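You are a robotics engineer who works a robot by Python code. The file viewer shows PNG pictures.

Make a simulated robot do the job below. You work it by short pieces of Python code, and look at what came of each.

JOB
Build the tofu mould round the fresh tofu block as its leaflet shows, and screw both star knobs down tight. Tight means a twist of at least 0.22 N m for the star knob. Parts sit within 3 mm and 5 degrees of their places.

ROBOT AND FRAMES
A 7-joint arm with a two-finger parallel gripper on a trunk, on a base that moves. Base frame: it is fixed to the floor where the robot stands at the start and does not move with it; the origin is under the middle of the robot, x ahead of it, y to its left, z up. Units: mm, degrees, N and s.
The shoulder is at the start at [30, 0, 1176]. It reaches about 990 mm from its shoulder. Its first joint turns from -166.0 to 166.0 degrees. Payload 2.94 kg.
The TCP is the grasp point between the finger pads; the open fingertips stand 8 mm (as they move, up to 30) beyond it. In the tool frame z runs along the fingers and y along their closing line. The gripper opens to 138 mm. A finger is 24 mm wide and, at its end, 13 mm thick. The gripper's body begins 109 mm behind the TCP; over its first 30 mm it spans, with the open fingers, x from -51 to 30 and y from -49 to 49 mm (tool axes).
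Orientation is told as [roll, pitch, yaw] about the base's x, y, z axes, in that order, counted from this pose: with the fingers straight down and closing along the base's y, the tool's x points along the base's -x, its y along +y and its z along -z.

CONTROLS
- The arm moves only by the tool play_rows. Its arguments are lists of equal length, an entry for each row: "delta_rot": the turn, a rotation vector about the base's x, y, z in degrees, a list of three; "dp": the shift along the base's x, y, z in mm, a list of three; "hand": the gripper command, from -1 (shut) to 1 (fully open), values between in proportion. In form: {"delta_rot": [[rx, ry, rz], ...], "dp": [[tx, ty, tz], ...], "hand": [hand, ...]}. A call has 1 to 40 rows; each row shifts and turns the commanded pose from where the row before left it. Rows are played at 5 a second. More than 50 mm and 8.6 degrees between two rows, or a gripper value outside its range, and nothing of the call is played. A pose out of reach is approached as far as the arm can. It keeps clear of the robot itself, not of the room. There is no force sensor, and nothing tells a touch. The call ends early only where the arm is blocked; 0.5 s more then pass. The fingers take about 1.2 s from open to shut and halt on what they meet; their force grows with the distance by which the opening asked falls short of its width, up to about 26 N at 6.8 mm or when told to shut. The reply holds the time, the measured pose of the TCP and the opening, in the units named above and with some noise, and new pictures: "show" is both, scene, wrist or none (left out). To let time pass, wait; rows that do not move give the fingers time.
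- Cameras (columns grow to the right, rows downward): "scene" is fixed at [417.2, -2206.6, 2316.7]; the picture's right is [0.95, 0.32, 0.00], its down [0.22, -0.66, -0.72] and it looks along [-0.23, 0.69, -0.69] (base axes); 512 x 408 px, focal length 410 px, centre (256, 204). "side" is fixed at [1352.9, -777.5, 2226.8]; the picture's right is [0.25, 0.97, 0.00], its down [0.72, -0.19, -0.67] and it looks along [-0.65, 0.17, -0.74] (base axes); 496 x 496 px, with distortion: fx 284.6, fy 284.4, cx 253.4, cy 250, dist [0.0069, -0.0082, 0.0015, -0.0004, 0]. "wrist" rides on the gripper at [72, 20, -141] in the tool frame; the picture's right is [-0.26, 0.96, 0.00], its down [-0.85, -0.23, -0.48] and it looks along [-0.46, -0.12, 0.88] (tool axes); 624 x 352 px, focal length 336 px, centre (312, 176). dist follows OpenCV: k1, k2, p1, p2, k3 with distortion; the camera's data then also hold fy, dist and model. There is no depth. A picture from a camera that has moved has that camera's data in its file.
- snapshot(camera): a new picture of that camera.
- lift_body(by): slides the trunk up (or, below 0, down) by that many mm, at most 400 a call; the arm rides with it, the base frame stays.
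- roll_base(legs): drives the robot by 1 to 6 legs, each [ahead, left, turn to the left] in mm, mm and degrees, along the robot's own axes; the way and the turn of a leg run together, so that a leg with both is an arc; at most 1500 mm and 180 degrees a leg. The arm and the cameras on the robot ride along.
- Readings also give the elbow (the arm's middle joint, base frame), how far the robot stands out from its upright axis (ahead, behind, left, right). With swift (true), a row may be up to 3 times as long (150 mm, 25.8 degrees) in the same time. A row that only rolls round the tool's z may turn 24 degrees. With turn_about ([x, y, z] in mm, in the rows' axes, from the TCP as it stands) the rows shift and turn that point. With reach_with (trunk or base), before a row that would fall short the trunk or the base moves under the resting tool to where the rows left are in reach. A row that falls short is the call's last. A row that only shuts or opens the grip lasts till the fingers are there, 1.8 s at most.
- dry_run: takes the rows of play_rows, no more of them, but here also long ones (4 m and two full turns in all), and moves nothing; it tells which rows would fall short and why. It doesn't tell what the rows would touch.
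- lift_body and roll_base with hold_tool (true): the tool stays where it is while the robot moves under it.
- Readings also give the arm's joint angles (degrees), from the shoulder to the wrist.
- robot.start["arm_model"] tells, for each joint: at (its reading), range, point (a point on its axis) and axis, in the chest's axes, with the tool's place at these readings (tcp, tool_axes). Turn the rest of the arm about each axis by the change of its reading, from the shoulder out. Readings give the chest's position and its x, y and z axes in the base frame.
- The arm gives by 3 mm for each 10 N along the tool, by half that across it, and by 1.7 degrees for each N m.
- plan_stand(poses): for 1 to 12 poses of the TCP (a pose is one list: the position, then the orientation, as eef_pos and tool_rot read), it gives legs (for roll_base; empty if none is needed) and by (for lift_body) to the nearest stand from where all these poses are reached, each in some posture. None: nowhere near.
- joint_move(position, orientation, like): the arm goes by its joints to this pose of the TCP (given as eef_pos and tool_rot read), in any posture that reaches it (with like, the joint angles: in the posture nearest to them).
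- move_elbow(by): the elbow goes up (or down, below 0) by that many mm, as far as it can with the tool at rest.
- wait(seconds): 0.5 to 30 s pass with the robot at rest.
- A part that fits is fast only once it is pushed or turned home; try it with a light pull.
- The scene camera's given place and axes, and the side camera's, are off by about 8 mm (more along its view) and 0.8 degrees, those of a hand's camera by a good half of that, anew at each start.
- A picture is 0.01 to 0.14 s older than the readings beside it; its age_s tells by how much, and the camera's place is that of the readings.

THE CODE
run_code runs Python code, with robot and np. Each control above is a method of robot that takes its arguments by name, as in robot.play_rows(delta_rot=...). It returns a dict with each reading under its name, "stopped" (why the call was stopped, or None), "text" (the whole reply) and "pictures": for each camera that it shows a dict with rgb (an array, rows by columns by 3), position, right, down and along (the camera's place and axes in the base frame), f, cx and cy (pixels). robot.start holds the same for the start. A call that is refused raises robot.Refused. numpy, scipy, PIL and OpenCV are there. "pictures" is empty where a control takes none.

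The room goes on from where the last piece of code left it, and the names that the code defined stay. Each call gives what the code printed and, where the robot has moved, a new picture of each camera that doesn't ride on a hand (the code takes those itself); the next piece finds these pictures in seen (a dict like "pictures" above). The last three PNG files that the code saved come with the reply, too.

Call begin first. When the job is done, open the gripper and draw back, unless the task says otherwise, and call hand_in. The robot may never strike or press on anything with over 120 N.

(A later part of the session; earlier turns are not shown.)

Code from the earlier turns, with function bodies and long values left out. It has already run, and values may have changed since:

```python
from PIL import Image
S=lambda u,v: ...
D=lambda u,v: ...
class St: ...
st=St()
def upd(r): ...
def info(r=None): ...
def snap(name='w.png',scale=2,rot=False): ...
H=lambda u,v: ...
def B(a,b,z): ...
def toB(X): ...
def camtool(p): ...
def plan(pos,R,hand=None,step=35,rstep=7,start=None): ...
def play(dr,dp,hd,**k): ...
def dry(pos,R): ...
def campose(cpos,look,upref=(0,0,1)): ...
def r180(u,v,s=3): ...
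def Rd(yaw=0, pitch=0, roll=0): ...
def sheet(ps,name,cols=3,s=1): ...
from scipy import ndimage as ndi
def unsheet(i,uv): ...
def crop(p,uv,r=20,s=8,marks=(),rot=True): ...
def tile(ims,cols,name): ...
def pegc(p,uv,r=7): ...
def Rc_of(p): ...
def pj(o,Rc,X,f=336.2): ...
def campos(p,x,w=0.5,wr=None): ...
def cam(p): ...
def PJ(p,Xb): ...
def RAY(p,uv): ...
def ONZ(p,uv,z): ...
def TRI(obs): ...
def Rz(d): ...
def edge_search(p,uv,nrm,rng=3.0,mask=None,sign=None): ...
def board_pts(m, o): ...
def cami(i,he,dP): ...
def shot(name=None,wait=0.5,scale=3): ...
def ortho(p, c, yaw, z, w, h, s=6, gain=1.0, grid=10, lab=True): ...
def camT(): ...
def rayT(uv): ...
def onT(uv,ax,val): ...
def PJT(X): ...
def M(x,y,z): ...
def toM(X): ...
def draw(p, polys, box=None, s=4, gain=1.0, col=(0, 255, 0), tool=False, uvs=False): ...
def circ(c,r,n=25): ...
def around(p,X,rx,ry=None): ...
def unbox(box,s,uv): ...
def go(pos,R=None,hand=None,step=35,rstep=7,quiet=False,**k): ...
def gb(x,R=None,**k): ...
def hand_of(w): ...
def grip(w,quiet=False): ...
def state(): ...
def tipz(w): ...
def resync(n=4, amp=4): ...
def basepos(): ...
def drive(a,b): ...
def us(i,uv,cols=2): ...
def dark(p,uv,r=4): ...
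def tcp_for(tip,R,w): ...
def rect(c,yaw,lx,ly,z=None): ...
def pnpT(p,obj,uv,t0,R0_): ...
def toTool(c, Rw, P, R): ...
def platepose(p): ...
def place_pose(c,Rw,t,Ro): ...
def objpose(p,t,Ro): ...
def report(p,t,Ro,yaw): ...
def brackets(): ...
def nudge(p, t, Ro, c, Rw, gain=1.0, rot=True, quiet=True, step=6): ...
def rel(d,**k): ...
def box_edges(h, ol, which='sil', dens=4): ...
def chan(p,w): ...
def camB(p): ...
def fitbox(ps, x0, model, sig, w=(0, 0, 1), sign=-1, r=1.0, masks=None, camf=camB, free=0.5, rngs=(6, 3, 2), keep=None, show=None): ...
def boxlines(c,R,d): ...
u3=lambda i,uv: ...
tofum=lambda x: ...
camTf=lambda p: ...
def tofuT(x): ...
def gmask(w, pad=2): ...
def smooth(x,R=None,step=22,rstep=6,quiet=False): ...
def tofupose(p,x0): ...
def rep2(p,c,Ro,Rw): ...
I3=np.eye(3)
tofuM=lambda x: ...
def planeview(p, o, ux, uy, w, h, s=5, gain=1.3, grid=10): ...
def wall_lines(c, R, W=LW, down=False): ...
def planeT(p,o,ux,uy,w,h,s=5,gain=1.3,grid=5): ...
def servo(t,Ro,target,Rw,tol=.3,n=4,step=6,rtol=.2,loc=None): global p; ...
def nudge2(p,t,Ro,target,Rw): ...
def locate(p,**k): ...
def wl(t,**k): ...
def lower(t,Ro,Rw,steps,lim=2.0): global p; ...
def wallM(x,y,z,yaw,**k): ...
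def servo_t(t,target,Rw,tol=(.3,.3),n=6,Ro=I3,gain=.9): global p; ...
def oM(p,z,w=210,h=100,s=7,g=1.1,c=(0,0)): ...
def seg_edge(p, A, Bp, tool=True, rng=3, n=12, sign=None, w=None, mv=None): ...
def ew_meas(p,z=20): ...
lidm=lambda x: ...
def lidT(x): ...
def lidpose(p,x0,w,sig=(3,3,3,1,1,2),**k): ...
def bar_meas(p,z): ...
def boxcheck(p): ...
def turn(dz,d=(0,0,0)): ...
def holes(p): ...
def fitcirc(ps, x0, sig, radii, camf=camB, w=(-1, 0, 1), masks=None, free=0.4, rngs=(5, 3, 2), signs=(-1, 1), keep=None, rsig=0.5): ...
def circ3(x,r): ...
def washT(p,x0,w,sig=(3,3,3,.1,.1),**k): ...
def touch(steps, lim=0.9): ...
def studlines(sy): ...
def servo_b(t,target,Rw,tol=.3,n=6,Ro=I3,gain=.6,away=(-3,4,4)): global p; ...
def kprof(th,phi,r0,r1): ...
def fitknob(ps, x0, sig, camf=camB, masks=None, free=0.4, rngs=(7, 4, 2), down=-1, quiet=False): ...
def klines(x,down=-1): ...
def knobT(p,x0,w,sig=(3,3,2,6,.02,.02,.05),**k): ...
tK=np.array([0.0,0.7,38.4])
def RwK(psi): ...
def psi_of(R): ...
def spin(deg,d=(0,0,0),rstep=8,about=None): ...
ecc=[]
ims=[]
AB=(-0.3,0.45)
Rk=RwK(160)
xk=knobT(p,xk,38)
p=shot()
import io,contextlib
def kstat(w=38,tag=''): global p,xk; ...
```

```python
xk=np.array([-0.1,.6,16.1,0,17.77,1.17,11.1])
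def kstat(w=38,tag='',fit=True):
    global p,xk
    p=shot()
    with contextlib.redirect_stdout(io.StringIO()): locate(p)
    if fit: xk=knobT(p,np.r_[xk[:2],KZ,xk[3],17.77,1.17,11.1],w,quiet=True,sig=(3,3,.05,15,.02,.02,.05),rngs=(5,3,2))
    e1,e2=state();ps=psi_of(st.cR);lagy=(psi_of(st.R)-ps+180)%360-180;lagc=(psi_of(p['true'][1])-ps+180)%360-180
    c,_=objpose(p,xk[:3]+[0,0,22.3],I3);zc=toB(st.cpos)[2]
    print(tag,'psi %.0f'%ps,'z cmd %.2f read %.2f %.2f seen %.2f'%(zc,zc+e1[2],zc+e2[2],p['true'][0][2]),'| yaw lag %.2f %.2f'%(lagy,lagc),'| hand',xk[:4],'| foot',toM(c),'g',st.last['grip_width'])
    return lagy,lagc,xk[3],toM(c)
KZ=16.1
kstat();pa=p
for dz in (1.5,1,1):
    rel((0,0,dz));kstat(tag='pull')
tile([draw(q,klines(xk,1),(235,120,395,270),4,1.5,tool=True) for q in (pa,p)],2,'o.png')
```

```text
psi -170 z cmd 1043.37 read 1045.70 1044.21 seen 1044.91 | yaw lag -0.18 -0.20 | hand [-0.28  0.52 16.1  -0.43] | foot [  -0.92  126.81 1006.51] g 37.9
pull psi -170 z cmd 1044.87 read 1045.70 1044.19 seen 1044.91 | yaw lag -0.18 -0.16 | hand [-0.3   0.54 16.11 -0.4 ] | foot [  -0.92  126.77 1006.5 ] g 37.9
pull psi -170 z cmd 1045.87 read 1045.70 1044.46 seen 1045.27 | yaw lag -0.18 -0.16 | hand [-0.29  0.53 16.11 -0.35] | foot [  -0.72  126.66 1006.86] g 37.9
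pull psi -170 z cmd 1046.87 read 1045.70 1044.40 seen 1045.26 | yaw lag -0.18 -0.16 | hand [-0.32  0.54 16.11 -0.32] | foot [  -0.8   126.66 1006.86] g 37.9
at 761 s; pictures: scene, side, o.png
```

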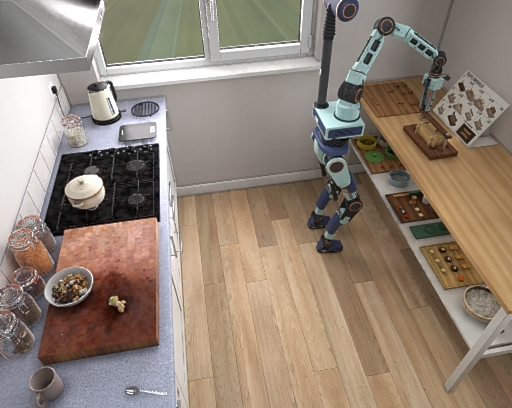

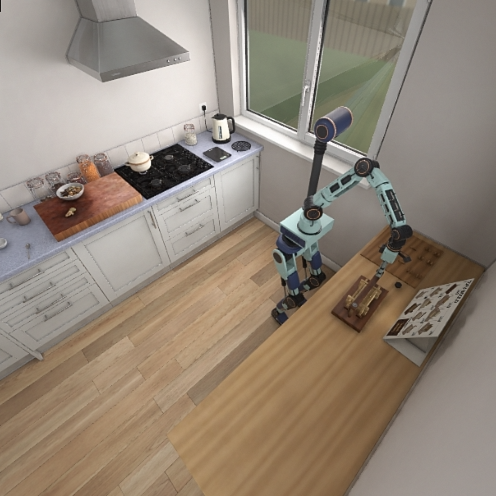

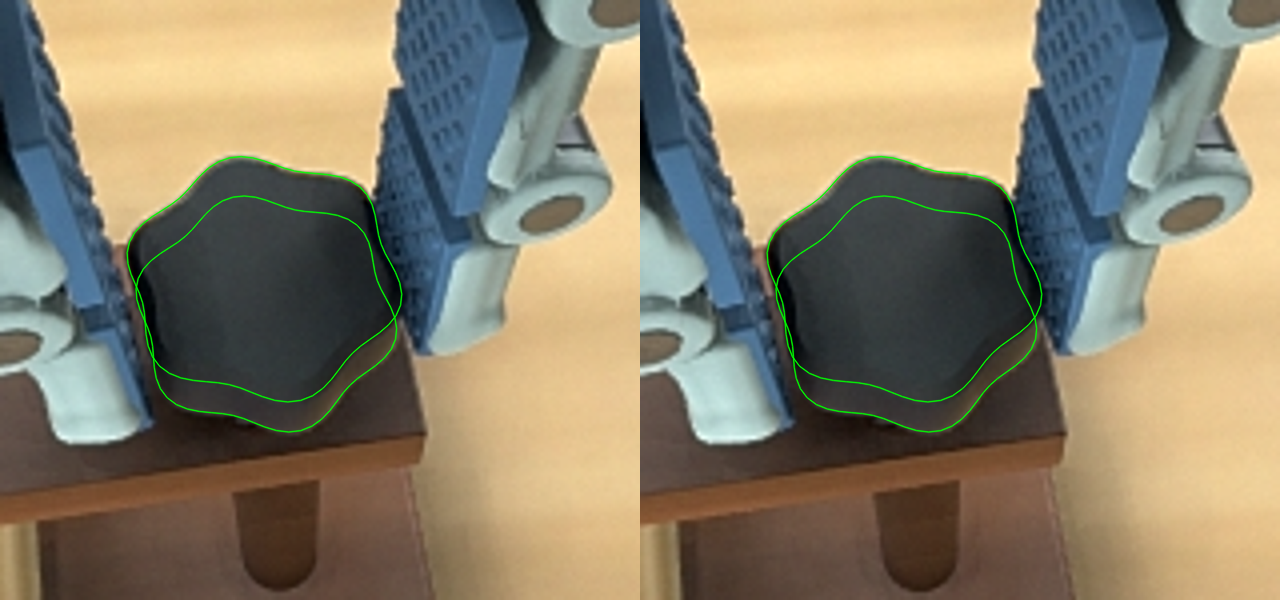

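```python
def kangle(p,x,w):
    # best lobe angle by a scan over the far half of the outline
    q=chan(p,(1.5,0,-.6))['sm'][...,0];mk=gmask(w,1);th=np.radians(np.arange(95,266,3.));best=[]
    for phi in np.arange(-30,30,1.):
        v=[]
        for s in (.7,-.7):
            uv=PJT(x[:3]+kprof(th,phi,17.77+s,1.17));ok=~mk[uv[:,1].astype(int),uv[:,0].astype(int)]
            v.append(ndi.map_coordinates(q,[uv[:,1]-.5,uv[:,0]-.5],order=1))
        best.append(np.sqrt(np.clip(v[0]-v[1],0,None))[ok].mean())
    return -30+float(np.argmax(best))
def kstat(w=38,tag='',scan=True):
    global p,xk
    p=shot()
    with contextlib.redirect_stdout(io.StringIO()): locate(p)
    x0=np.r_[xk[:2],KZ,xk[3],17.77,1.17,11.1]
    if scan: x0[3]=kangle(p,x0,w)
    xk=knobT(p,x0,w,quiet=True,sig=(3,3,.05,10,.02,.02,.05),rngs=(5,3,2))
    e1,e2=state();ps=psi_of(st.cR);lagy=(psi_of(st.R)-ps+180)%360-180;lagc=(psi_of(p['true'][1])-ps+180)%360-180
    c,_=objpose(p,xk[:3]+[0,0,22.3],I3);zc=toB(st.cpos)[2]
    print(tag,'psi %.0f'%ps,'z cmd %.2f read %.2f %.2f seen %.2f'%(zc,zc+e1[2],zc+e2[2],p['true'][0][2]),'| lag %.2f %.2f'%(lagy,lagc),'| hand',xk[[0,1,3]],'| foot',toM(c),'g',st.last['grip_width'])
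    return lagy,lagc,xk[3],toM(c)
def rewind(deg):
    grip(50,quiet=True);n=int(np.ceil(deg/8))
    spin(deg,rstep=8.4,about=AB)
    kstat(50,'open')
    d=np.array([xk[0]+.2,xk[1]-.6,0])
    if np.hypot(*d[:2])>.6: go(st.cpos+st.cR@d*.8,quiet=True);kstat(50,'open')
def stroke(pieces,ask,pitch=1.25,stop=.9):
    grip(42,quiet=True);grip(ask,quiet=True);l0,_,a0,_=kstat(tag='shut')
    for deg in pieces:
        spin(-deg,(0,0,-pitch*deg/360),about=AB);l,_,a,_=kstat()
        if l-l0>stop or abs((a-a0+30)%60-30)>2.5: print('resists');return False
    return True
rel((0,0,-2))
rewind(330)
ok=stroke([55]*6,34.5)
```

```text
open psi 160 z cmd 1044.87 read 1047.30 1046.63 seen 1046.75 | lag -0.18 -0.13 | hand [ -0.8    0.51 -30.02] | foot [  -0.07  126.62 1008.34] g 49.9
open psi 160 z cmd 1044.87 read 1047.30 1046.62 seen 1046.79 | lag -0.18 -0.17 | hand [ -0.78   0.53 -30.18] | foot [   0.    126.61 1008.38] g 49.9
shut psi 160 z cmd 1044.87 read 1045.90 1044.90 seen 1045.84 | lag -0.18 -0.21 | hand [  0.2    0.37 -30.41] | foot [  -0.42  126.93 1007.43] g 34.7
 psi 105 z cmd 1044.67 read 1045.80 1046.56 seen 1046.45 | lag -0.38 -0.35 | hand [-0.1   0.64 20.6 ] | foot [  -0.04  127.1  1008.05] g 35.6
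resists
at 777 s; pictures: scene, side
```

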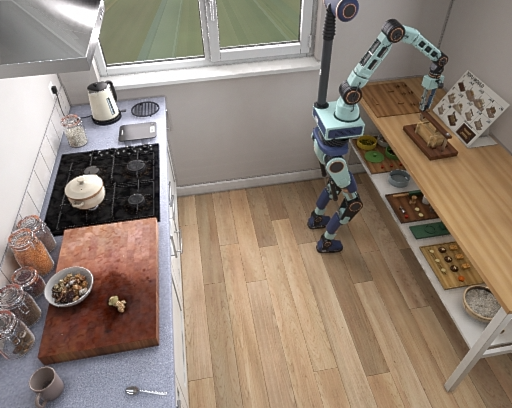

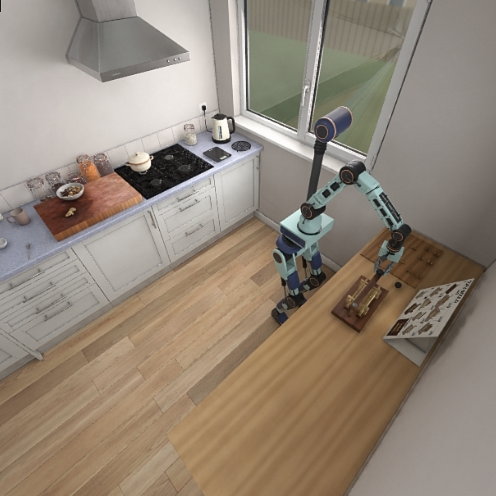

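```python
def lagnow(): return (psi_of(st.R)-psi_of(st.cR)+180)%360-180
def run(total,piece=16,pitch=1.25,wstop=36.8):
    log=[];done=0
    while done<total-1e-6:
        d=min(piece,total-done);r=spin(-d,(0,0,-pitch*d/360),about=AB);done+=d
        log.append((round(psi_of(st.cR)),r['grip_width'],round(lagnow(),2)))
        if r['stopped'] or r['grip_width']>wstop or lagnow()>.6: print(log,'RESISTS');return done,False
    print(log);return done,True
done,ok=run(275);kstat(36)
```

```text
[(89, 35.6, np.float64(-0.18)), (73, 35.6, np.float64(-0.38)), (57, 35.6, np.float64(-0.48)), (41, 35.9, np.float64(-0.08)), (25, 35.9, np.float64(-0.18)), (9, 35.9, np.float64(-0.28)), (-7, 35.9, np.float64(-0.38)), (-23, 35.7, np.float64(-0.08)), (-39, 35.7, np.float64(-0.48)), (-55, 35.7, np.float64(-0.18)), (-71, 35.7, np.float64(-0.08)), (-87, 35.7, np.float64(-0.28)), (-103, 35.7, np.float64(-0.48)), (-119, 35.7, np.float64(-0.38)), (-135, 35.7, np.float64(-0.48)), (-151, 35.7, np.float64(-0.18)), (-167, 35.7, np.float64(-0.38)), (-170, 35.7, np.float64(-0.48))]
 psi -170 z cmd 1043.72 read 1046.50 1045.96 seen 1046.28 | lag -0.48 -0.33 | hand [ 0.52  0.74 21.28] | foot [   0.74  126.7  1007.88] g 35.7
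at 790 s; pictures: scene, side
```

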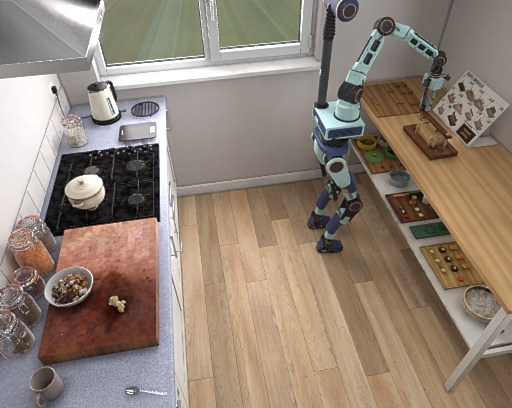

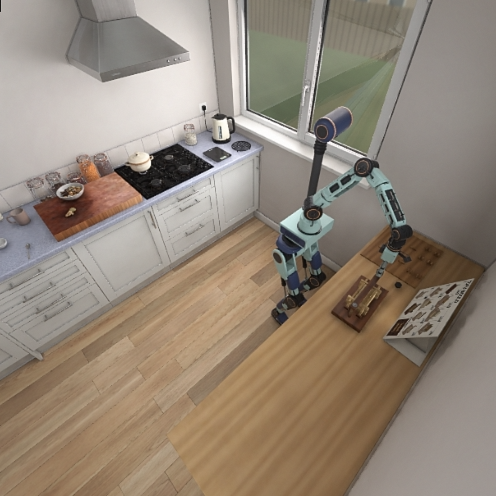

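```python
def rewind(target):
    # open, turn back to about the target heading so that the lobes face the pads
    grip(50,quiet=True);kstat(50,'open')
    cur=st.psi;want=target-cur;k=np.round((xk[3]+want-30)/60);want=30+60*k-xk[3]
    if cur+want>172: want-=60
    spin(want,rstep=8.4,about=AB);st.psi=cur+want
    kstat(50,'open')
    d=np.array([xk[0]-.1,xk[1]-.6,0])
    if np.hypot(*d[:2])>1.0: go(st.cpos+st.cR@d*.6,quiet=True);kstat(50,'open')
st.psi=-170.
for k in range(2):
    rewind(160)
    grip(42,quiet=True);grip(34.5,quiet=True)
    done,ok=run(st.psi+180,piece=16);st.psi-=done;kstat(36)
    if not ok: break
```

```text
open psi -170 z cmd 1043.72 read 1046.50 1045.96 seen 1046.29 | lag -0.48 -0.33 | hand [ 0.51  0.73 20.84] | foot [   0.72  126.7  1007.88] g 50.4
open psi 139 z cmd 1043.72 read 1047.00 1045.92 seen 1047.31 | lag -0.24 -0.22 | hand [  0.78   0.96 -29.9 ] | foot [   0.41  126.02 1008.9 ] g 50.4
[(123, 34.9, np.float64(-0.14)), (107, 35.1, np.float64(-0.34)), (91, 35.1, np.float64(-0.04)), (75, 35.1, np.float64(0.26)), (59, 35.1, np.float64(-0.04)), (43, 35.1, np.float64(-0.34)), (27, 35.1, np.float64(-0.24)), (11, 35.1, np.float64(-0.04)), (-5, 35.1, np.float64(0.06)), (-21, 35.1, np.float64(-0.24)), (-37, 35.1, np.float64(-0.24)), (-53, 35.1, np.float64(-0.14)), (-69, 35.1, np.float64(-0.14)), (-85, 35.1, np.float64(-0.04)), (-101, 35.1, np.float64(-0.34)), (-117, 34.8, np.float64(-0.14)), (-133, 34.8, np.float64(-0.14)), (-149, 35.2, np.float64(-0.24)), (-165, 35.2, np.float64(-0.24)), (-180, 35.2, np.float64(-0.28))]
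 psi -180 z cmd 1042.61 read 1046.50 1046.08 seen 1046.33 | lag -0.28 -0.19 | hand [ 1.53  0.86 22.73] | foot [   1.26  126.47 1007.92] g 35.2
open psi -180 z cmd 1042.61 read 1046.50 1046.08 seen 1046.34 | lag -0.18 -0.16 | hand [ 1.52  0.83 22.25] | foot [   1.25  126.52 1007.93] g 49.9
open psi 128 z cmd 1042.61 read 1046.70 1045.96 seen 1047.10 | lag 0.07 0.09 | hand [  1.71   1.27 -29.21] | foot [   0.6   125.59 1008.68] g 49.9
open psi 128 z cmd 1042.61 read 1045.70 1045.83 seen 1047.10 | lag -0.03 0.01 | hand [  0.92   0.63 -29.36] | foot [   0.82  125.44 1008.68] g 49.9
[(112, 34.8, np.float64(-0.13)), (96, 34.8, np.float64(-0.13)), (80, 34.8, np.float64(-0.33)), (64, 34.8, np.float64(0.07)), (48, 34.3, np.float64(0.17)), (32, 34.8, np.float64(0.17)), (16, 34.8, np.float64(0.07)), (0, 34.8, np.float64(0.07)), (-16, 34.8, np.float64(-0.13)), (-32, 34.8, np.float64(-0.03)), (-48, 34.5, np.float64(-0.23)), (-64, 34.5, np.float64(0.07)), (-80, 34.5, np.float64(-0.13)), (-96, 34.7, np.float64(-0.03)), (-112, 34.7, np.float64(-0.23)), (-128, 34.7, np.float64(-0.03)), (-144, 34.7, np.float64(-0.23)), (-160, 34.7, np.float64(-0.23)), (-176, 34.7, np.float64(0.17)), (-180, 34.7, np.float64(0.02))]
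 psi -180 z cmd 1041.54 read 1046.30 1047.45 seen 1047.11 | lag 0.02 0.17 | hand [ 2.24  1.   24.18] | foot [   2.24  126.21 1008.69] g 34.7
at 842 s; pictures: scene, side
```

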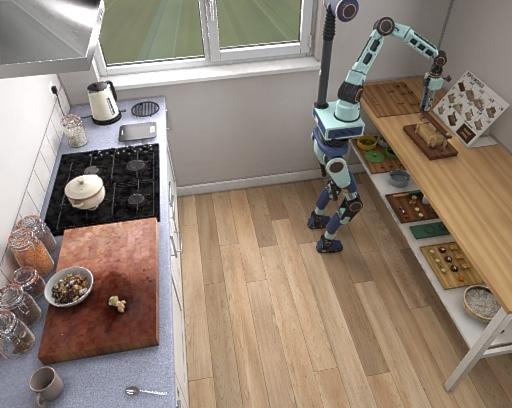

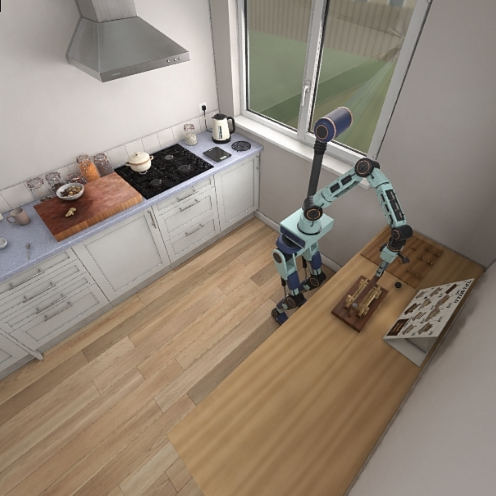

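```python
grip(50,quiet=True)
spin(180,rstep=8.4);st.psi=0.
rel((0,0,40),step=10);resync()
def knobM(ps,sy,z0=1027):
    x0=np.r_[M(0.1,sy*126.8,z0),0,17.77,1.17,11.1]
    best=None
    for ph in range(0,60,10):
        x0[3]=ph;x=fitknob(ps,x0,[.15,.15,4,10,.02,.02,.05],free=.25,rngs=(4,2),quiet=True,masks=[gmask(q['g'],1) for q in ps])
        sc=0
        for q in ps:
            im=chan(q,(1.5,0,-.6))['sm'][...,0];t=np.linspace(0,2*np.pi,90)
            a,b=[ndi.map_coordinates(im,(PJ(q,x[:3]+kprof(t,x[3],17.77+s,1.17))-.5).T[::-1],order=1) for s in (.7,-.7)];sc+=np.sqrt(np.clip(a-b,0,None)).mean()
        if best is None or sc>best[0]: best=(sc,x)
    x=best[1];print('knob rim',toM(x[:3]),'lobe angle',round(x[3]%60,1),'foot z',round(x[2]-22.3,2));return x
p=shot();locate(p);print();x=knobM([p],1)
Image.fromarray(draw(p,klines(x),around(p,x[:3],45),6,1.5)).save('o.png')
```

```text
resync [-0.86  0.02  4.71] [-0.02 -0.09 -0.08] sd [0.39 0.49 0.72]
n 79 med 0.03 true-cmd [ 0.57  0.24 -0.57] | 
knob rim [   0.21  126.94 1026.08] lobe angle 37.7 foot z 1003.78
at 851 s; pictures: scene, side, o.png
```

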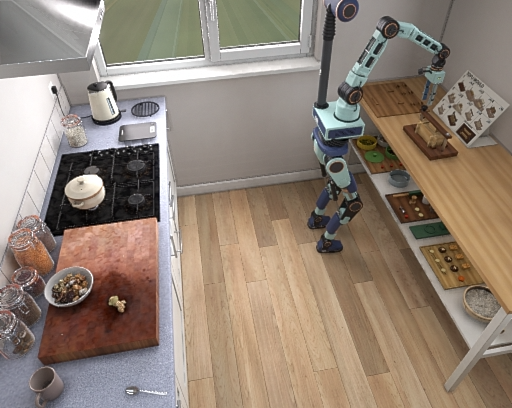

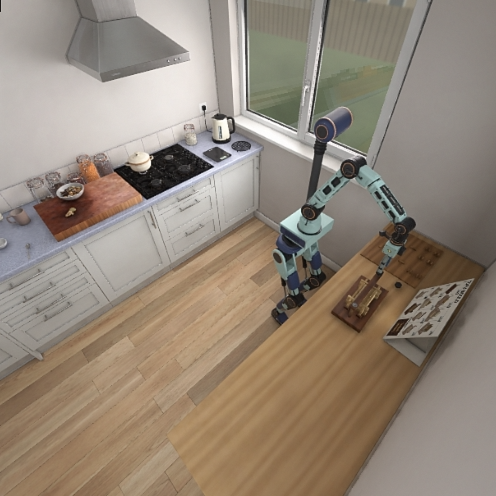

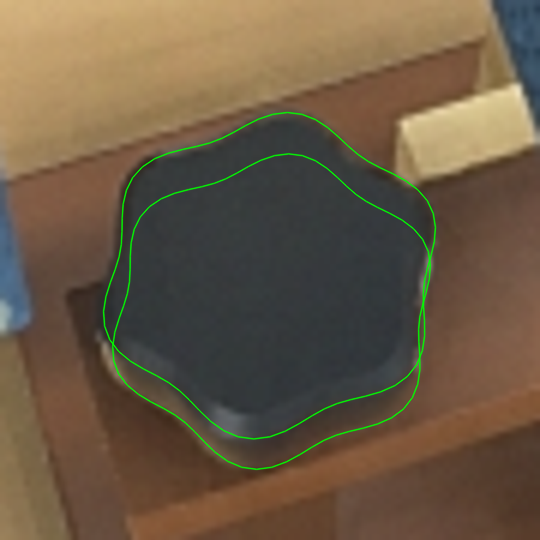

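```python
def run(total,piece=16,wstop=36.5):
    log=[];done=0
    while done<total-1e-6:
        d=min(piece,total-done);r=spin(-d);done+=d
        log.append((round(psi_of(st.cR)),r['grip_width'],round(float(lagnow()),2)))
        if r['stopped'] or r['grip_width']>wstop or lagnow()>.6: print(log,'RESISTS');return done,False
    print(log);return done,True
def mount(sy,x,psi,dz=15.5):
    # fingers down round the knob x (bench fit) at heading psi
    global xk,KZ
    spin(psi-st.psi,rstep=8.4);st.psi=psi
    c=M(0.1,sy*126.8,x[2]+dz)-Rz(psi)@[0,.45,0]
    gb(c+[0,0,18],Rd(psi),quiet=True);gb(c,Rd(psi),step=8,quiet=True)
    KZ=dz;xk=np.array([0,.6,dz,30,17.77,1.17,11.1]);kstat(50,'open')
mount(1,x,127.7)
grip(42,quiet=True);grip(34.5,quiet=True)
done,ok=run(st.psi+180,piece=12);st.psi-=done;kstat(36)
```

```text
open psi 128 z cmd 1041.58 read 1042.10 1040.63 seen 1041.54 | lag 0.20 0.14 | hand [ -0.07   1.22 -28.73] | foot [  -0.3   127.37 1003.74] g 49.4
[(116, 35.2, 0.0), (104, 35.2, 0.2), (92, 35.2, 0.1), (80, 35.2, 0.2), (68, 35.2, 0.0), (56, 35.2, 0.1), (44, 35.2, -0.1), (32, 35.2, 0.0), (20, 35.2, 0.1), (8, 35.2, 0.1), (-4, 35.4, -0.1), (-16, 35.4, 0.0), (-28, 35.4, 0.1), (-40, 35.9, 0.1), (-52, 35.9, 0.1), (-64, 35.9, 0.2), (-76, 37.0, 0.2)] RESISTS
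 psi -76 z cmd 1041.58 read 1039.90 1039.41 seen 1040.79 | lag 0.10 0.10 | hand [-0.88  0.59 13.44] | foot [   0.26  126.8  1002.99] g 37.0
at 872 s; pictures: scene, side
```

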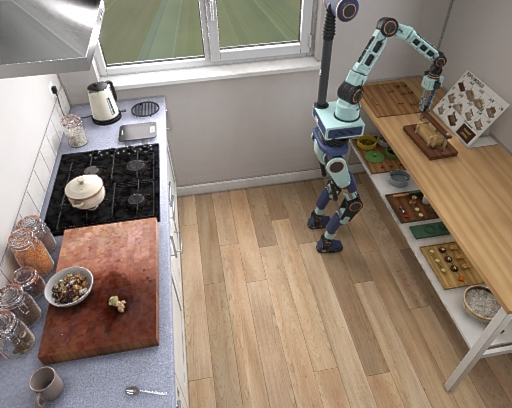

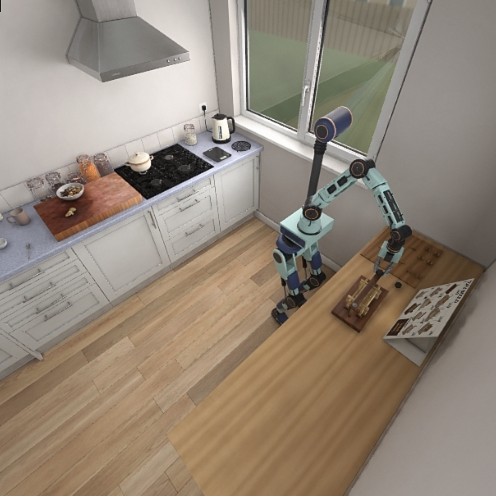

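```python
grip(50)
rel((0,0,45),step=12)
spin(3.3-st.psi,rstep=8.4);st.psi=3.3
gb((690,-95,1080),Rd(3.3))
gb((700.9,-84.4,935),Rd(3.3),step=25);resync()
gb(np.array([700.9,-84.4,897.8])+Rz(3.3)@[0,-.7,0],step=8)
p=shot();x=knobT(p,[0,.7,15.7,30,17.77,1.17,11.1],50)
d=np.array([x[0],x[1]-.7,0])
if np.abs(d).max()>.7: go(st.cpos+st.cR@d,quiet=True);p=shot();x=knobT(p,[0,.7,x[2],30,17.77,1.17,11.1],50)
grip(40);grip(25)
smooth(toB(st.cpos)+[0,0,20],step=6)
p=shot();xk=knobT(p,x,33)
Image.fromarray(draw(p,klines(xk,1),(235,130,385,260),4,1.5,tool=True)).save('o.png')
```

```text
grip asked 50 is 49.4 err [ 1.01 -0.22  1.02]
to [ 690.  -95. 1080.] err [-0.65 -0.25  0.1 ] rot [-0.1  -0.01  0.2 ] g 49.4 q [-23.9, 36.4, -19.1, 76.7, 11.9, 69.0, 0.7]
to [700.9 -84.4 935. ] err [-0.37 -1.61 -0.1 ] rot [0.  0.  0.2] g 49.4 q [-22.3, 48.5, -15.6, 80.2, 14.5, 53.2, -0.3]
resync [ 0.19 -0.98 -0.28] [-0.    0.05  0.2 ] sd [0.88 0.85 0.72]
to [700.94 -85.1  897.8 ] err [0.2  0.81 0.4 ] rot [ 0.   -0.05  0.  ] g 49.4 q [-21.8, 51.8, -14.6, 80.6, 15.0, 49.5, -0.5]
knob [ 0.01 -0.44 14.98 30.05 17.77  1.17 11.09] sd [0.17 0.06 0.34 0.43 0.02 0.02 0.05] n 65 med 0.16
knob [-0.32  1.03 14.86 30.25 17.77  1.17 11.09] sd [0.18 0.06 0.34 0.44 0.02 0.02 0.05] n 61 med 0.13
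grip asked 40 is 39.4 err [-0.8  1.9  0.3]
grip asked 25 is 33.0 err [-0.8  1.9  0.2]
to [701.   -86.24 917.8 ] err [-0.69  1.27 -0.9 ] g 33.0 q [-21.9, 49.7, -14.9, 80.8, 14.5, 51.3, -0.3]
knob [-0.62  0.56 15.33 30.03 17.77  1.17 11.09] sd [0.18 0.07 0.36 0.46 0.02 0.02 0.05] n 49 med 0.13
at 888 s; pictures: scene, side, o.png
```

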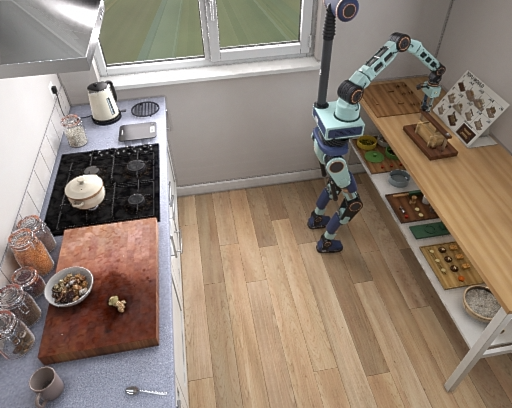

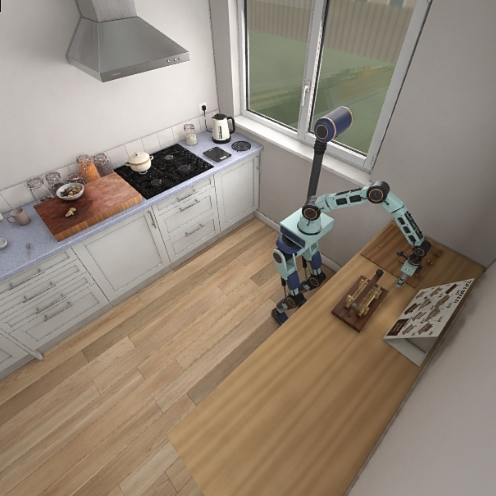

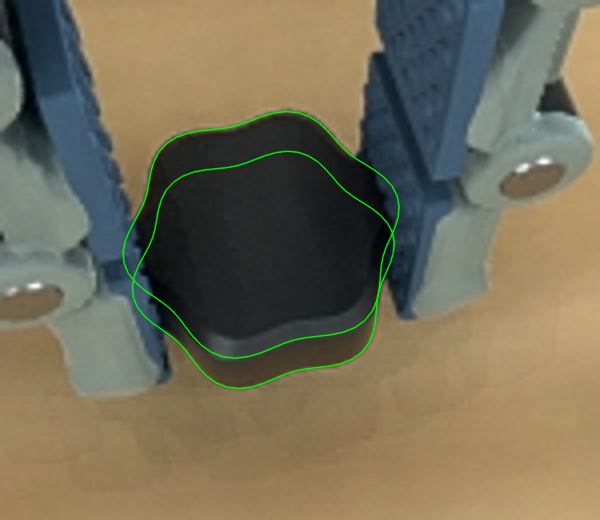

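```python
tK=np.array([-0.45,0.6,37.4]);KZ=15.1
smooth((690,-95,1100),step=22)
smooth(M(0,-126.8,1100),Rd(3.3),step=25)
smooth(M(0,-126.8,1085),Rd(3.3),step=25)
print([l for l in st.last['text'].split('\n') if 'allow' in l])
p=shot();locate(p);rep2(p,tK,I3,RwK(3.3))
a0=draw(p,studlines(-1)+[circ(M(.1,-126.65,1003.2),12)],around(p,M(0,-126.6,1012),25),7)
spin(130-3.3,rstep=8.4);st.psi=130.;Rk=RwK(130)
p=shot();locate(p);rep2(p,tK,I3,Rk);print(st.last['joint angles'])
a1=draw(p,studlines(-1)+[circ(M(.1,-126.65,1003.2),12)],around(p,M(0,-126.6,1012),25),7)
nudge(p,tK,I3,M(0.15,-126.8,1022),Rk);p=shot();locate(p)
e,er,ok=servo_b(tK,(0.15,-126.8,1016),Rk,tol=.35,gain=.75,away=(-3,3,4))
e,er,lag=lower(tK,I3,Rk,[2,1.5,1.5,1.5,1,1,1,1,1,1],lim=1.6)
tile([a0,a1],2,'o.png')
```

```text
to [ 690.  -95. 1100.] err [-0.91  0.93  0.1 ] g 33.0 q [-23.5, 35.2, -18.6, 74.9, 11.1, 71.6, 1.3]
to [ 619.3  -465.48 1100.  ] err [ 0.28 -0.07 -1.2 ] g 33.0 q [11.2, 32.3, -24.3, 81.0, 13.8, 69.6, -39.9]
to [ 619.3  -465.48 1085.  ] err [-0.45  1.71 -0.6 ] g 33.0 q [11.4, 33.0, -24.0, 82.4, 14.0, 67.5, -40.1]
["joints allow a turn about the tool's z of: [240.0, -150.0]"]
n 84 med 0.03 true-cmd [-1.27  0.96 -0.08] | object in mould frame [  -0.7  -125.1  1047.53] turn [ 0.1  -0.09 -0.24]
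n 94 med 0.04 true-cmd [-1.48  1.75  0.15] | object in mould frame [  -2.31 -125.02 1047.75] turn [-0.09  0.29 -0.42]
[28.9, 31.2, 2.3, 82.2, -1.5, 66.8, -155.7]
n 79 med 0.04 true-cmd [-1.63  1.95  0.27] | object in mould frame [   0.23 -126.42 1022.12] turn [ 0.27 -0.34  0.06]
n 76 med 0.06 true-cmd [-1.26  1.3  -0.52] | object in mould frame [   0.5  -127.38 1016.74] turn [ 0.27 -0.34  0.05]
n 76 med 0.05 true-cmd [-1.27  1.7  -0.54] | object in mould frame [   0.23 -126.54 1016.17] turn [ 0.28 -0.31  0.05]
n 76 med 0.04 true-cmd [-1.47  1.53 -0.24] | object in mould frame [   0.06 -126.69 1014.47] turn [ 0.29 -0.37  0.05]
n 77 med 0.05 true-cmd [-0.86  1.72  0.07] | object in mould frame [   0.6  -126.56 1013.28] turn [ 0.25 -0.26  0.08]
n 76 med 0.05 true-cmd [-1.05  1.57 -0.01] | object in mould frame [   0.4  -126.68 1011.7 ] turn [ 0.29 -0.25  0.06]
n 75 med 0.04 true-cmd [-1.15  1.38  0.4 ] | object in mould frame [   0.34 -126.86 1010.61] turn [ 0.29 -0.32  0.07]
n 75 med 0.04 true-cmd [-1.7   1.05  0.13] | object in mould frame [  -0.24 -127.14 1009.34] turn [ 0.32 -0.3   0.04]
n 76 med 0.03 true-cmd [-1.8   1.7  -0.26] | object in mould frame [  -0.38 -126.53 1007.95] turn [ 0.26 -0.19  0.02]
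n 75 med 0.04 true-cmd [-1.8   1.59  0.69] | object in mould frame [  -0.35 -126.63 1007.9 ] turn [ 0.26 -0.25  0.02]
n 76 med 0.04 true-cmd [-1.81  1.61  1.62] | object in mould frame [  -0.34 -126.62 1007.82] turn [ 0.26 -0.28  0.03]
contact, lag 2.16
at 913 s; pictures: scene, side, o.png
```

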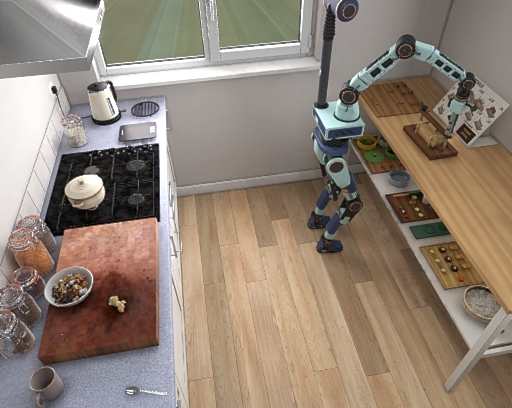

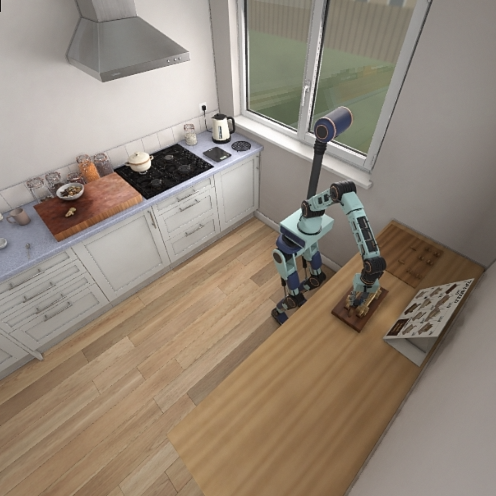

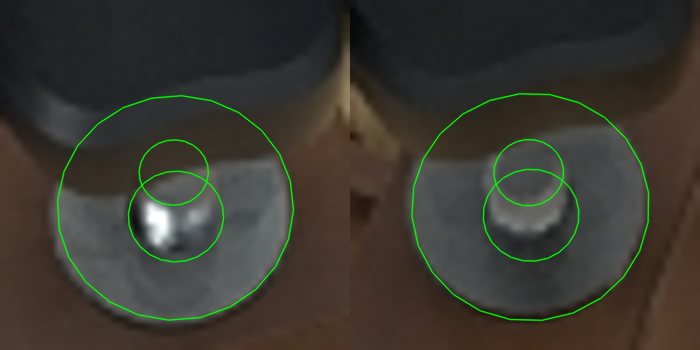

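```python
kstat(33)
done,ok=run(330,piece=30,wstop=34.5);st.psi-=done
kstat(33)
for dz in (1.5,1):
    rel((0,0,dz));kstat(33,'pull')
```

```text
psi 130 z cmd 1043.61 read 1045.60 1045.03 seen 1045.23 | lag -0.42 -0.38 | hand [ -0.66   0.5  -29.3 ] | foot [  -0.31 -126.37 1007.83] g 33.0
[(100, 33.0, 0.08), (70, 33.0, -0.22), (40, 33.0, 0.18), (10, 33.0, -0.02), (-20, 33.0, -0.32), (-50, 33.0, -0.02), (-80, 33.0, -0.22), (-110, 33.0, -0.42), (-140, 33.0, -0.12), (-170, 33.0, -0.12), (160, 33.0, 0.08)]
 psi 160 z cmd 1043.61 read 1043.80 1043.88 seen 1043.91 | lag -0.22 -0.10 | hand [ -0.67   0.59 -29.5 ] | foot [  -0.78 -126.51 1006.51] g 33.0
pull psi 160 z cmd 1045.11 read 1043.80 1043.89 seen 1044.00 | lag -0.12 -0.03 | hand [ -0.66   0.57 -29.66] | foot [  -0.75 -126.52 1006.59] g 33.0
pull psi 160 z cmd 1046.11 read 1043.80 1043.92 seen 1043.90 | lag -0.02 -0.00 | hand [ -0.67   0.54 -29.82] | foot [  -0.64 -126.63 1006.49] g 33.0
at 928 s; pictures: scene, side
```

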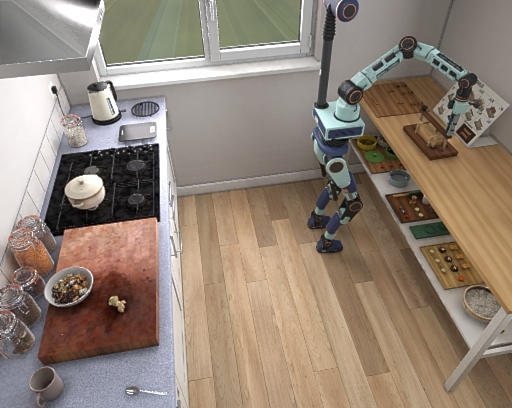

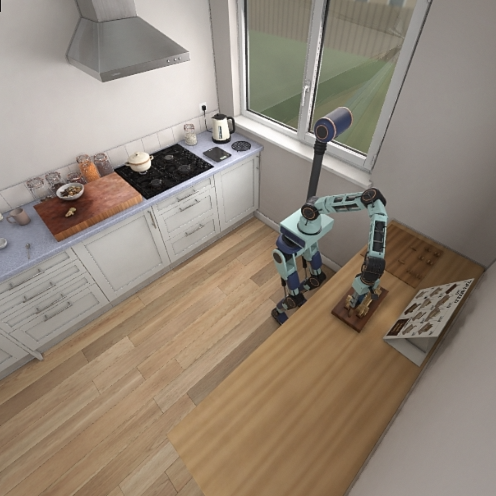

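```python
rel((0,0,-2))
def rewind(top,dz):
    global KZ
    grip(50,quiet=True);kstat(50,'open')
    cur=st.psi;want=top-cur;k=np.floor((xk[3]+want-30)/60);want=30+60*k-xk[3]
    spin(want,rstep=8.4);st.psi=cur+want
    rel((0,0,dz));kstat(50,'open')
for k in range(5):
    rewind(135,-1.1 if k else -0.5)
    grip(42,quiet=True);grip(34.5,quiet=True)
    done,ok=run(st.psi+185,piece=16 if k<2 else 12);st.psi-=done;kstat(36)
    if not ok: break
```

```text
open psi 160 z cmd 1044.11 read 1043.90 1042.44 seen 1043.61 | lag -0.02 -0.02 | hand [ -1.41   0.5  -29.3 ] | foot [  -0.85 -126.75 1006.21] g 49.9
open psi 100 z cmd 1043.61 read 1044.20 1042.27 seen 1043.38 | lag -0.22 -0.21 | hand [ -1.59   1.12 -30.12] | foot [   0.15 -126.07 1005.97] g 49.9
[(84, 34.6, -0.42), (68, 35.0, -0.22), (52, 34.4, -0.52), (36, 34.6, -0.42), (20, 34.6, -0.42), (4, 34.6, -0.52), (-12, 34.6, -0.22), (-28, 35.2, -0.42), (-44, 35.2, -0.12), (-60, 35.2, -0.52), (-76, 35.2, -0.42), (-92, 35.2, -0.52), (-108, 35.2, -0.32), (-124, 34.7, -0.22), (-140, 35.0, -0.12), (-156, 35.0, -0.42), (-172, 35.0, -0.32), (175, 35.0, -0.22)]
 psi 175 z cmd 1043.61 read 1042.50 1042.16 seen 1042.72 | lag -0.12 -0.19 | hand [-0.85  0.61 23.68] | foot [  -1.23 -126.79 1005.3 ] g 34.9
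open psi 175 z cmd 1043.61 read 1042.50 1042.16 seen 1042.74 | lag -0.12 -0.19 | hand [-0.89  0.52 23.29] | foot [  -1.27 -126.69 1005.33] g 49.5
open psi 122 z cmd 1042.51 read 1042.80 1042.68 seen 1043.17 | lag -0.23 -0.25 | hand [ -1.54   1.1  -30.18] | foot [  -0.29 -126.45 1005.76] g 49.5
[(106, 35.4, -0.33), (90, 35.6, -0.53), (74, 35.6, -0.53), (58, 35.6, -0.43), (42, 35.6, -0.53), (26, 35.6, -0.13), (10, 35.6, -0.13), (-6, 35.6, -0.53), (-22, 35.6, -0.23), (-38, 35.6, -0.23), (-54, 35.6, -0.13), (-70, 35.6, -0.43), (-86, 35.6, -0.13), (-102, 35.6, -0.43), (-118, 35.6, -0.13), (-134, 35.6, -0.23), (-150, 35.6, -0.23), (-166, 35.6, -0.33), (178, 35.6, -0.53), (175, 35.6, -0.42)]
 psi 175 z cmd 1042.51 read 1042.20 1041.89 seen 1042.44 | lag -0.42 -0.45 | hand [-0.89  0.56 21.2 ] | foot [  -0.52 -127.5  1005.03] g 35.6
open psi 175 z cmd 1042.51 read 1042.20 1041.89 seen 1042.50 | lag -0.42 -0.47 | hand [-0.89  0.49 20.99] | foot [  -0.57 -127.4  1005.09] g 50.5
open psi 124 z cmd 1041.41 read 1041.00 1040.99 seen 1041.60 | lag -0.43 -0.44 | hand [ -1.61   0.39 -29.86] | foot [  -0.5 -126.3 1004.2] g 50.5
[(112, 34.7, -0.53), (100, 34.7, -0.53), (88, 35.3, -0.13), (76, 35.3, -0.13), (64, 35.0, -0.23), (52, 35.0, -0.43), (40, 35.0, -0.53), (28, 35.0, -0.23), (16, 35.2, -0.43), (4, 35.2, -0.53), (-8, 35.2, -0.43), (-20, 35.2, -0.33), (-32, 35.2, -0.53), (-44, 35.2, -0.43), (-56, 35.2, -0.53), (-68, 35.2, -0.23), (-80, 35.2, -0.43), (-92, 35.2, -0.33), (-104, 35.2, -0.33), (-116, 35.2, -0.53), (-128, 35.2, -0.23), (-140, 35.2, -0.33), (-152, 35.2, -0.53), (-164, 35.2, -0.33), (-176, 35.2, -0.23), (175, 35.2, -0.32)]
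 psi 175 z cmd 1041.41 read 1040.90 1041.45 seen 1041.28 | lag -0.12 -0.16 | hand [-0.65  0.58 22.09] | foot [  -0.94 -127.36 1003.86] g 35.2
open psi 175 z cmd 1041.41 read 1041.00 1041.64 seen 1041.41 | lag -0.12 -0.16 | hand [-0.97  0.47 21.67] | foot [  -0.68 -127.3  1004.01] g 50.1
open psi 124 z cmd 1040.31 read 1040.00 1039.83 seen 1040.44 | lag -0.35 -0.39 | hand [ -1.75   0.8  -30.38] | foot [  -0.56 -125.55 1003.04] g 50.1
[(112, 34.4, -0.55), (100, 34.9, -0.45), (88, 34.9, -0.65), (76, 34.9, -0.75), (64, 34.9, -0.45), (52, 34.9, -0.55), (40, 34.9, -0.45), (28, 34.9, -0.55), (16, 34.9, -0.35), (4, 34.9, -0.45), (-8, 34.9, -0.45), (-20, 34.9, -0.55), (-32, 34.9, -0.55), (-44, 35.3, -0.55), (-56, 35.3, -0.45), (-68, 35.3, -0.65), (-80, 35.6, -0.45), (-92, 36.0, -0.45), (-104, 36.0, -0.35), (-116, 37.0, -0.15)] RESISTS
 psi -116 z cmd 1040.31 read 1040.10 1040.00 seen 1040.24 | lag -0.25 -0.29 | hand [-0.69  0.44 14.41] | foot [  -0.52 -127.71 1002.83] g 37.0
at 1036 s; pictures: scene, side
```

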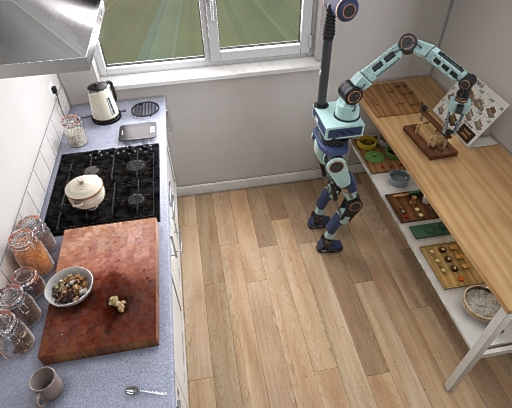

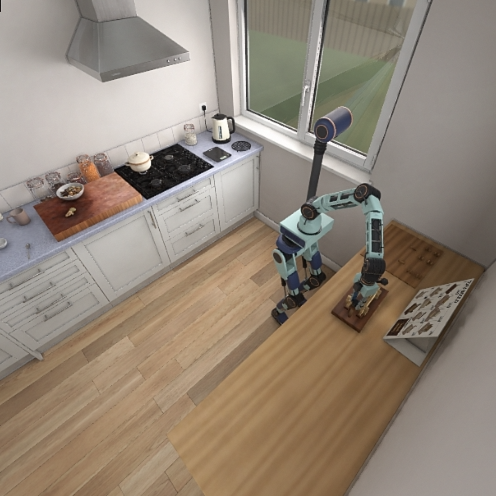

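```python
rewind(70,0)
d=np.array([xk[0]+.6,xk[1]-.6,0]);print(d)
grip(42,quiet=True)
# lag without load, turning the same way
spin(16);base=[]
for i in range(4): spin(-4);upd(robot.wait(seconds=.5));base.append(lagnow())
print('free lag',np.round(base,2));L0=np.mean(base)
grip(25)
def tighten(n,deg=4,goal=.4):
    out=[]
    for i in range(n):
        spin(-deg);st.psi-=deg
        with contextlib.redirect_stdout(io.StringIO()): l,lc,a,c=kstat(34,scan=False)
        sh=[float(v) for v in p['txt'].split('shift')[1].split('sd')[0].replace('[',' ').replace(']',' ').split()]
        out.append((l+lc)/2-L0)
        print('psi %.0f'%st.psi,'lag-L0 %.2f'%out[-1],'Nm %.2f'%(out[-1]/1.7),'g',st.last['grip_width'],'in hand %.1f'%a,'foot',c,'board turn %.2f'%sh[5])
        if (len(out)>=2 and np.mean(out[-2:])/1.7>goal) or st.last['grip_width']>34 or abs(sh[5])>.4: break
    return out
o=tighten(12)
```

```text
open psi -116 z cmd 1040.31 read 1039.90 1039.99 seen 1040.16 | lag -0.25 -0.29 | hand [-1.01  0.07 14.34] | foot [  -0.5  -127.72 1002.76] g 50.4
open psi 19 z cmd 1040.31 read 1040.30 1039.41 seen 1039.75 | lag -0.81 -0.74 | hand [-0.46  0.68 29.57] | foot [   1.65 -126.75 1002.33] g 50.4
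[0.14 0.08 0.  ]
free lag [-0.41 -0.21 -0.31 -0.21]
grip asked 25 is 32.7 err [-0.67  1.82  0.29]
psi 15 lag-L0 -0.03 Nm -0.02 g 32.7 in hand 29.9 foot [   1.25 -126.92 1002.41] board turn -0.01
psi 11 lag-L0 0.04 Nm 0.02 g 32.7 in hand 25.6 foot [   1.51 -127.28 1002.96] board turn -0.00
psi 7 lag-L0 -0.07 Nm -0.04 g 32.7 in hand 25.9 foot [   1.57 -127.28 1002.7 ] board turn -0.03
psi 3 lag-L0 -0.05 Nm -0.03 g 32.7 in hand 25.8 foot [   1.2  -127.46 1003.25] board turn -0.01
psi -1 lag-L0 -0.05 Nm -0.03 g 32.7 in hand 26.1 foot [   1.56 -127.54 1002.55] board turn -0.01
psi -5 lag-L0 -0.03 Nm -0.02 g 32.7 in hand 30.0 foot [   1.05 -127.06 1002.8 ] board turn -0.01
psi -9 lag-L0 0.08 Nm 0.05 g 32.7 in hand 30.4 foot [   1.07 -127.11 1002.65] board turn 0.00
psi -13 lag-L0 -0.13 Nm -0.08 g 32.7 in hand 31.5 foot [   0.9  -127.01 1003.05] board turn -0.02
psi -17 lag-L0 -0.05 Nm -0.03 g 32.7 in hand 30.3 foot [   0.92 -127.09 1002.98] board turn -0.03
psi -21 lag-L0 -0.00 Nm -0.00 g 32.7 in hand 29.9 foot [   0.77 -127.21 1003.07] board turn 0.02
psi -25 lag-L0 0.07 Nm 0.04 g 32.7 in hand 29.3 foot [   0.77 -127.35 1002.99] board turn 0.01
psi -29 lag-L0 0.15 Nm 0.09 g 32.7 in hand 29.8 foot [   0.6  -127.41 1002.9 ] board turn 0.02
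at 1061 s; pictures: scene, side
```

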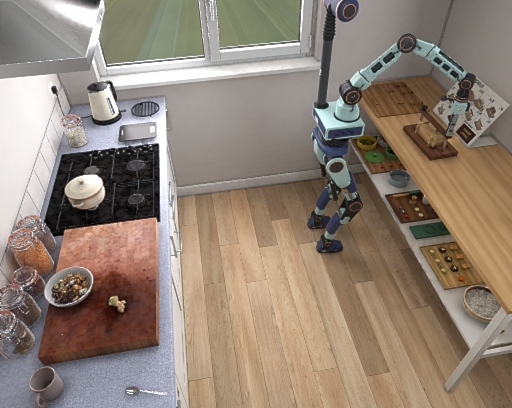

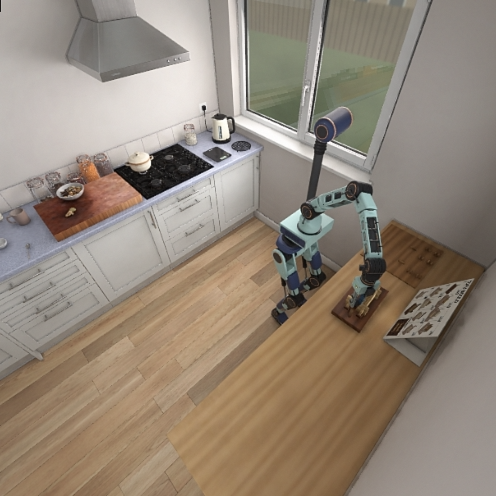

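```python
o=tighten(20,deg=5)
```

```text
psi -34 lag-L0 -0.01 Nm -0.01 g 32.7 in hand 28.9 foot [   0.62 -127.42 1002.98] board turn 0.01
psi -39 lag-L0 -0.12 Nm -0.07 g 32.7 in hand 29.2 foot [   0.58 -127.36 1002.89] board turn 0.03
psi -44 lag-L0 0.06 Nm 0.03 g 32.7 in hand 25.7 foot [   0.12 -127.87 1002.92] board turn 0.01
psi -49 lag-L0 0.04 Nm 0.03 g 32.7 in hand 29.4 foot [   0.49 -127.27 1003.  ] board turn 0.01
psi -54 lag-L0 0.07 Nm 0.04 g 32.7 in hand 29.3 foot [   0.43 -127.41 1002.96] board turn 0.02
psi -59 lag-L0 0.02 Nm 0.01 g 32.7 in hand 29.1 foot [   0.39 -127.61 1002.9 ] board turn 0.03
psi -64 lag-L0 0.29 Nm 0.17 g 32.7 in hand 29.2 foot [   0.35 -127.45 1003.04] board turn 0.01
psi -69 lag-L0 0.15 Nm 0.09 g 32.7 in hand 29.2 foot [   0.11 -127.54 1002.91] board turn -0.01
psi -74 lag-L0 0.33 Nm 0.19 g 32.7 in hand 29.1 foot [   0.15 -127.44 1003.  ] board turn -0.03
psi -79 lag-L0 0.00 Nm 0.00 g 32.7 in hand 29.1 foot [   0.09 -127.59 1002.83] board turn 0.08
psi -84 lag-L0 0.23 Nm 0.13 g 32.7 in hand 29.2 foot [   0.08 -127.82 1002.87] board turn 0.05
psi -89 lag-L0 0.28 Nm 0.16 g 32.7 in hand 29.0 foot [   0.02 -127.73 1002.97] board turn 0.02
psi -94 lag-L0 0.38 Nm 0.22 g 32.7 in hand 29.5 foot [   0.16 -127.59 1002.92] board turn 0.00
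psi -99 lag-L0 0.30 Nm 0.17 g 32.7 in hand 29.3 foot [  -0.2  -127.73 1002.73] board turn 0.05
psi -104 lag-L0 0.37 Nm 0.22 g 32.7 in hand 29.8 foot [  -0.23 -127.48 1002.94] board turn 0.02
psi -109 lag-L0 0.47 Nm 0.28 g 32.7 in hand 29.6 foot [  -0.25 -127.62 1002.9 ] board turn 0.01
psi -114 lag-L0 0.51 Nm 0.30 g 32.7 in hand 29.6 foot [  -0.57 -127.47 1002.93] board turn 0.07
psi -119 lag-L0 0.28 Nm 0.17 g 32.7 in hand 29.8 foot [  -0.51 -127.56 1002.76] board turn 0.01
psi -124 lag-L0 0.50 Nm 0.29 g 32.7 in hand 29.8 foot [  -0.37 -127.54 1002.74] board turn 0.03
psi -129 lag-L0 1.16 Nm 0.68 g 34.0 in hand 27.2 foot [  -0.56 -127.56 1002.59] board turn -0.03
at 1081 s; pictures: scene, side
```

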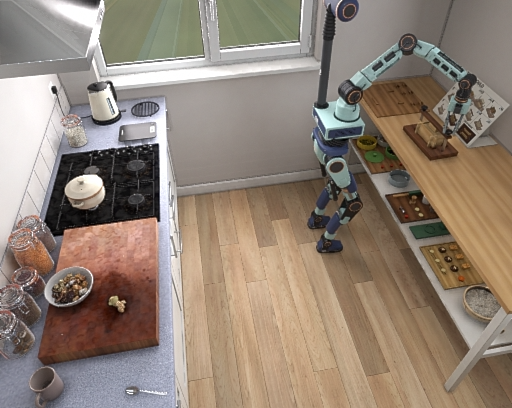

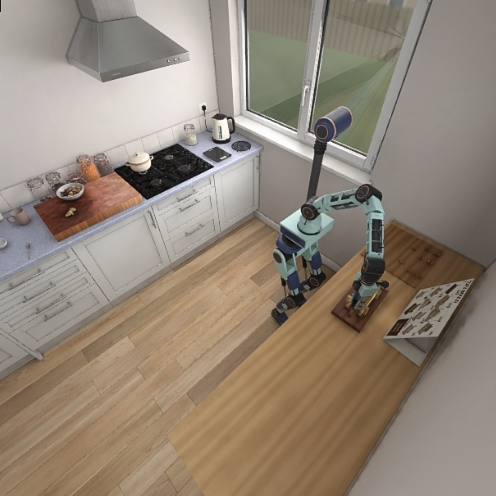

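```python
grip(50)
rel((0,0,45),step=12)
spin(3.3-st.psi,rstep=8.4);st.psi=3.3
resync()
p=shot();locate(p);print();xR=knobM([p],-1,1025)
gb(M(0,126.8,1086),Rd(3.3));resync()
p=shot();locate(p);print();xL=knobM([p],1,1025.5)
psi0=(xL[3]-90)%60+60
mount(1,xL,psi0,dz=15.0)
grip(42,quiet=True)
spin(16);base=[]
for i in range(4): spin(-4);upd(robot.wait(seconds=.5));base.append(lagnow())
print('free lag',np.round(base,2));L0=np.mean(base)
kstat(42,'open')
```

```text
grip asked 50 is 49.6 err [-1.62  0.52 -0.71]
resync [-0.83  1.15 -0.39] [ 0.03  0.05 -0.62] sd [0.51 0.41 0.76]
n 90 med 0.02 true-cmd [-0.24 -0.24 -0.57] | 
knob rim [   0.3  -126.81 1025.87] lobe angle 24.1 foot z 1003.57
to [ 604.62 -212.31 1086.  ] err [-1.46 -0.27 -0.5 ] rot [-0.08 -0.31  0.3 ] g 49.6 q [-21.4, 21.4, -26.8, 100.3, 10.8, 60.7, -12.4]
resync [ 0.49 -0.37 -0.84] [ 0.11 -0.17  0.2 ] sd [0.77 0.65 0.78]
n 91 med 0.04 true-cmd [-0.17 -0.34  0.08] | 
knob rim [   0.1   126.88 1026.06] lobe angle 28.6 foot z 1003.76
open psi 119 z cmd 1041.06 read 1042.40 1041.82 seen 1041.88 | lag 0.05 0.10 | hand [ 1.01  1.33 28.29] | foot [  -0.05  126.52 1004.57] g 49.4
free lag [-0.05  0.05 -0.05  0.05]
open psi 119 z cmd 1041.06 read 1042.20 1041.66 seen 1041.81 | lag 0.15 0.12 | hand [ 0.81  0.67 28.24] | foot [   0.03  126.75 1004.5 ] g 41.5
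at 1105 s; pictures: scene, side
```

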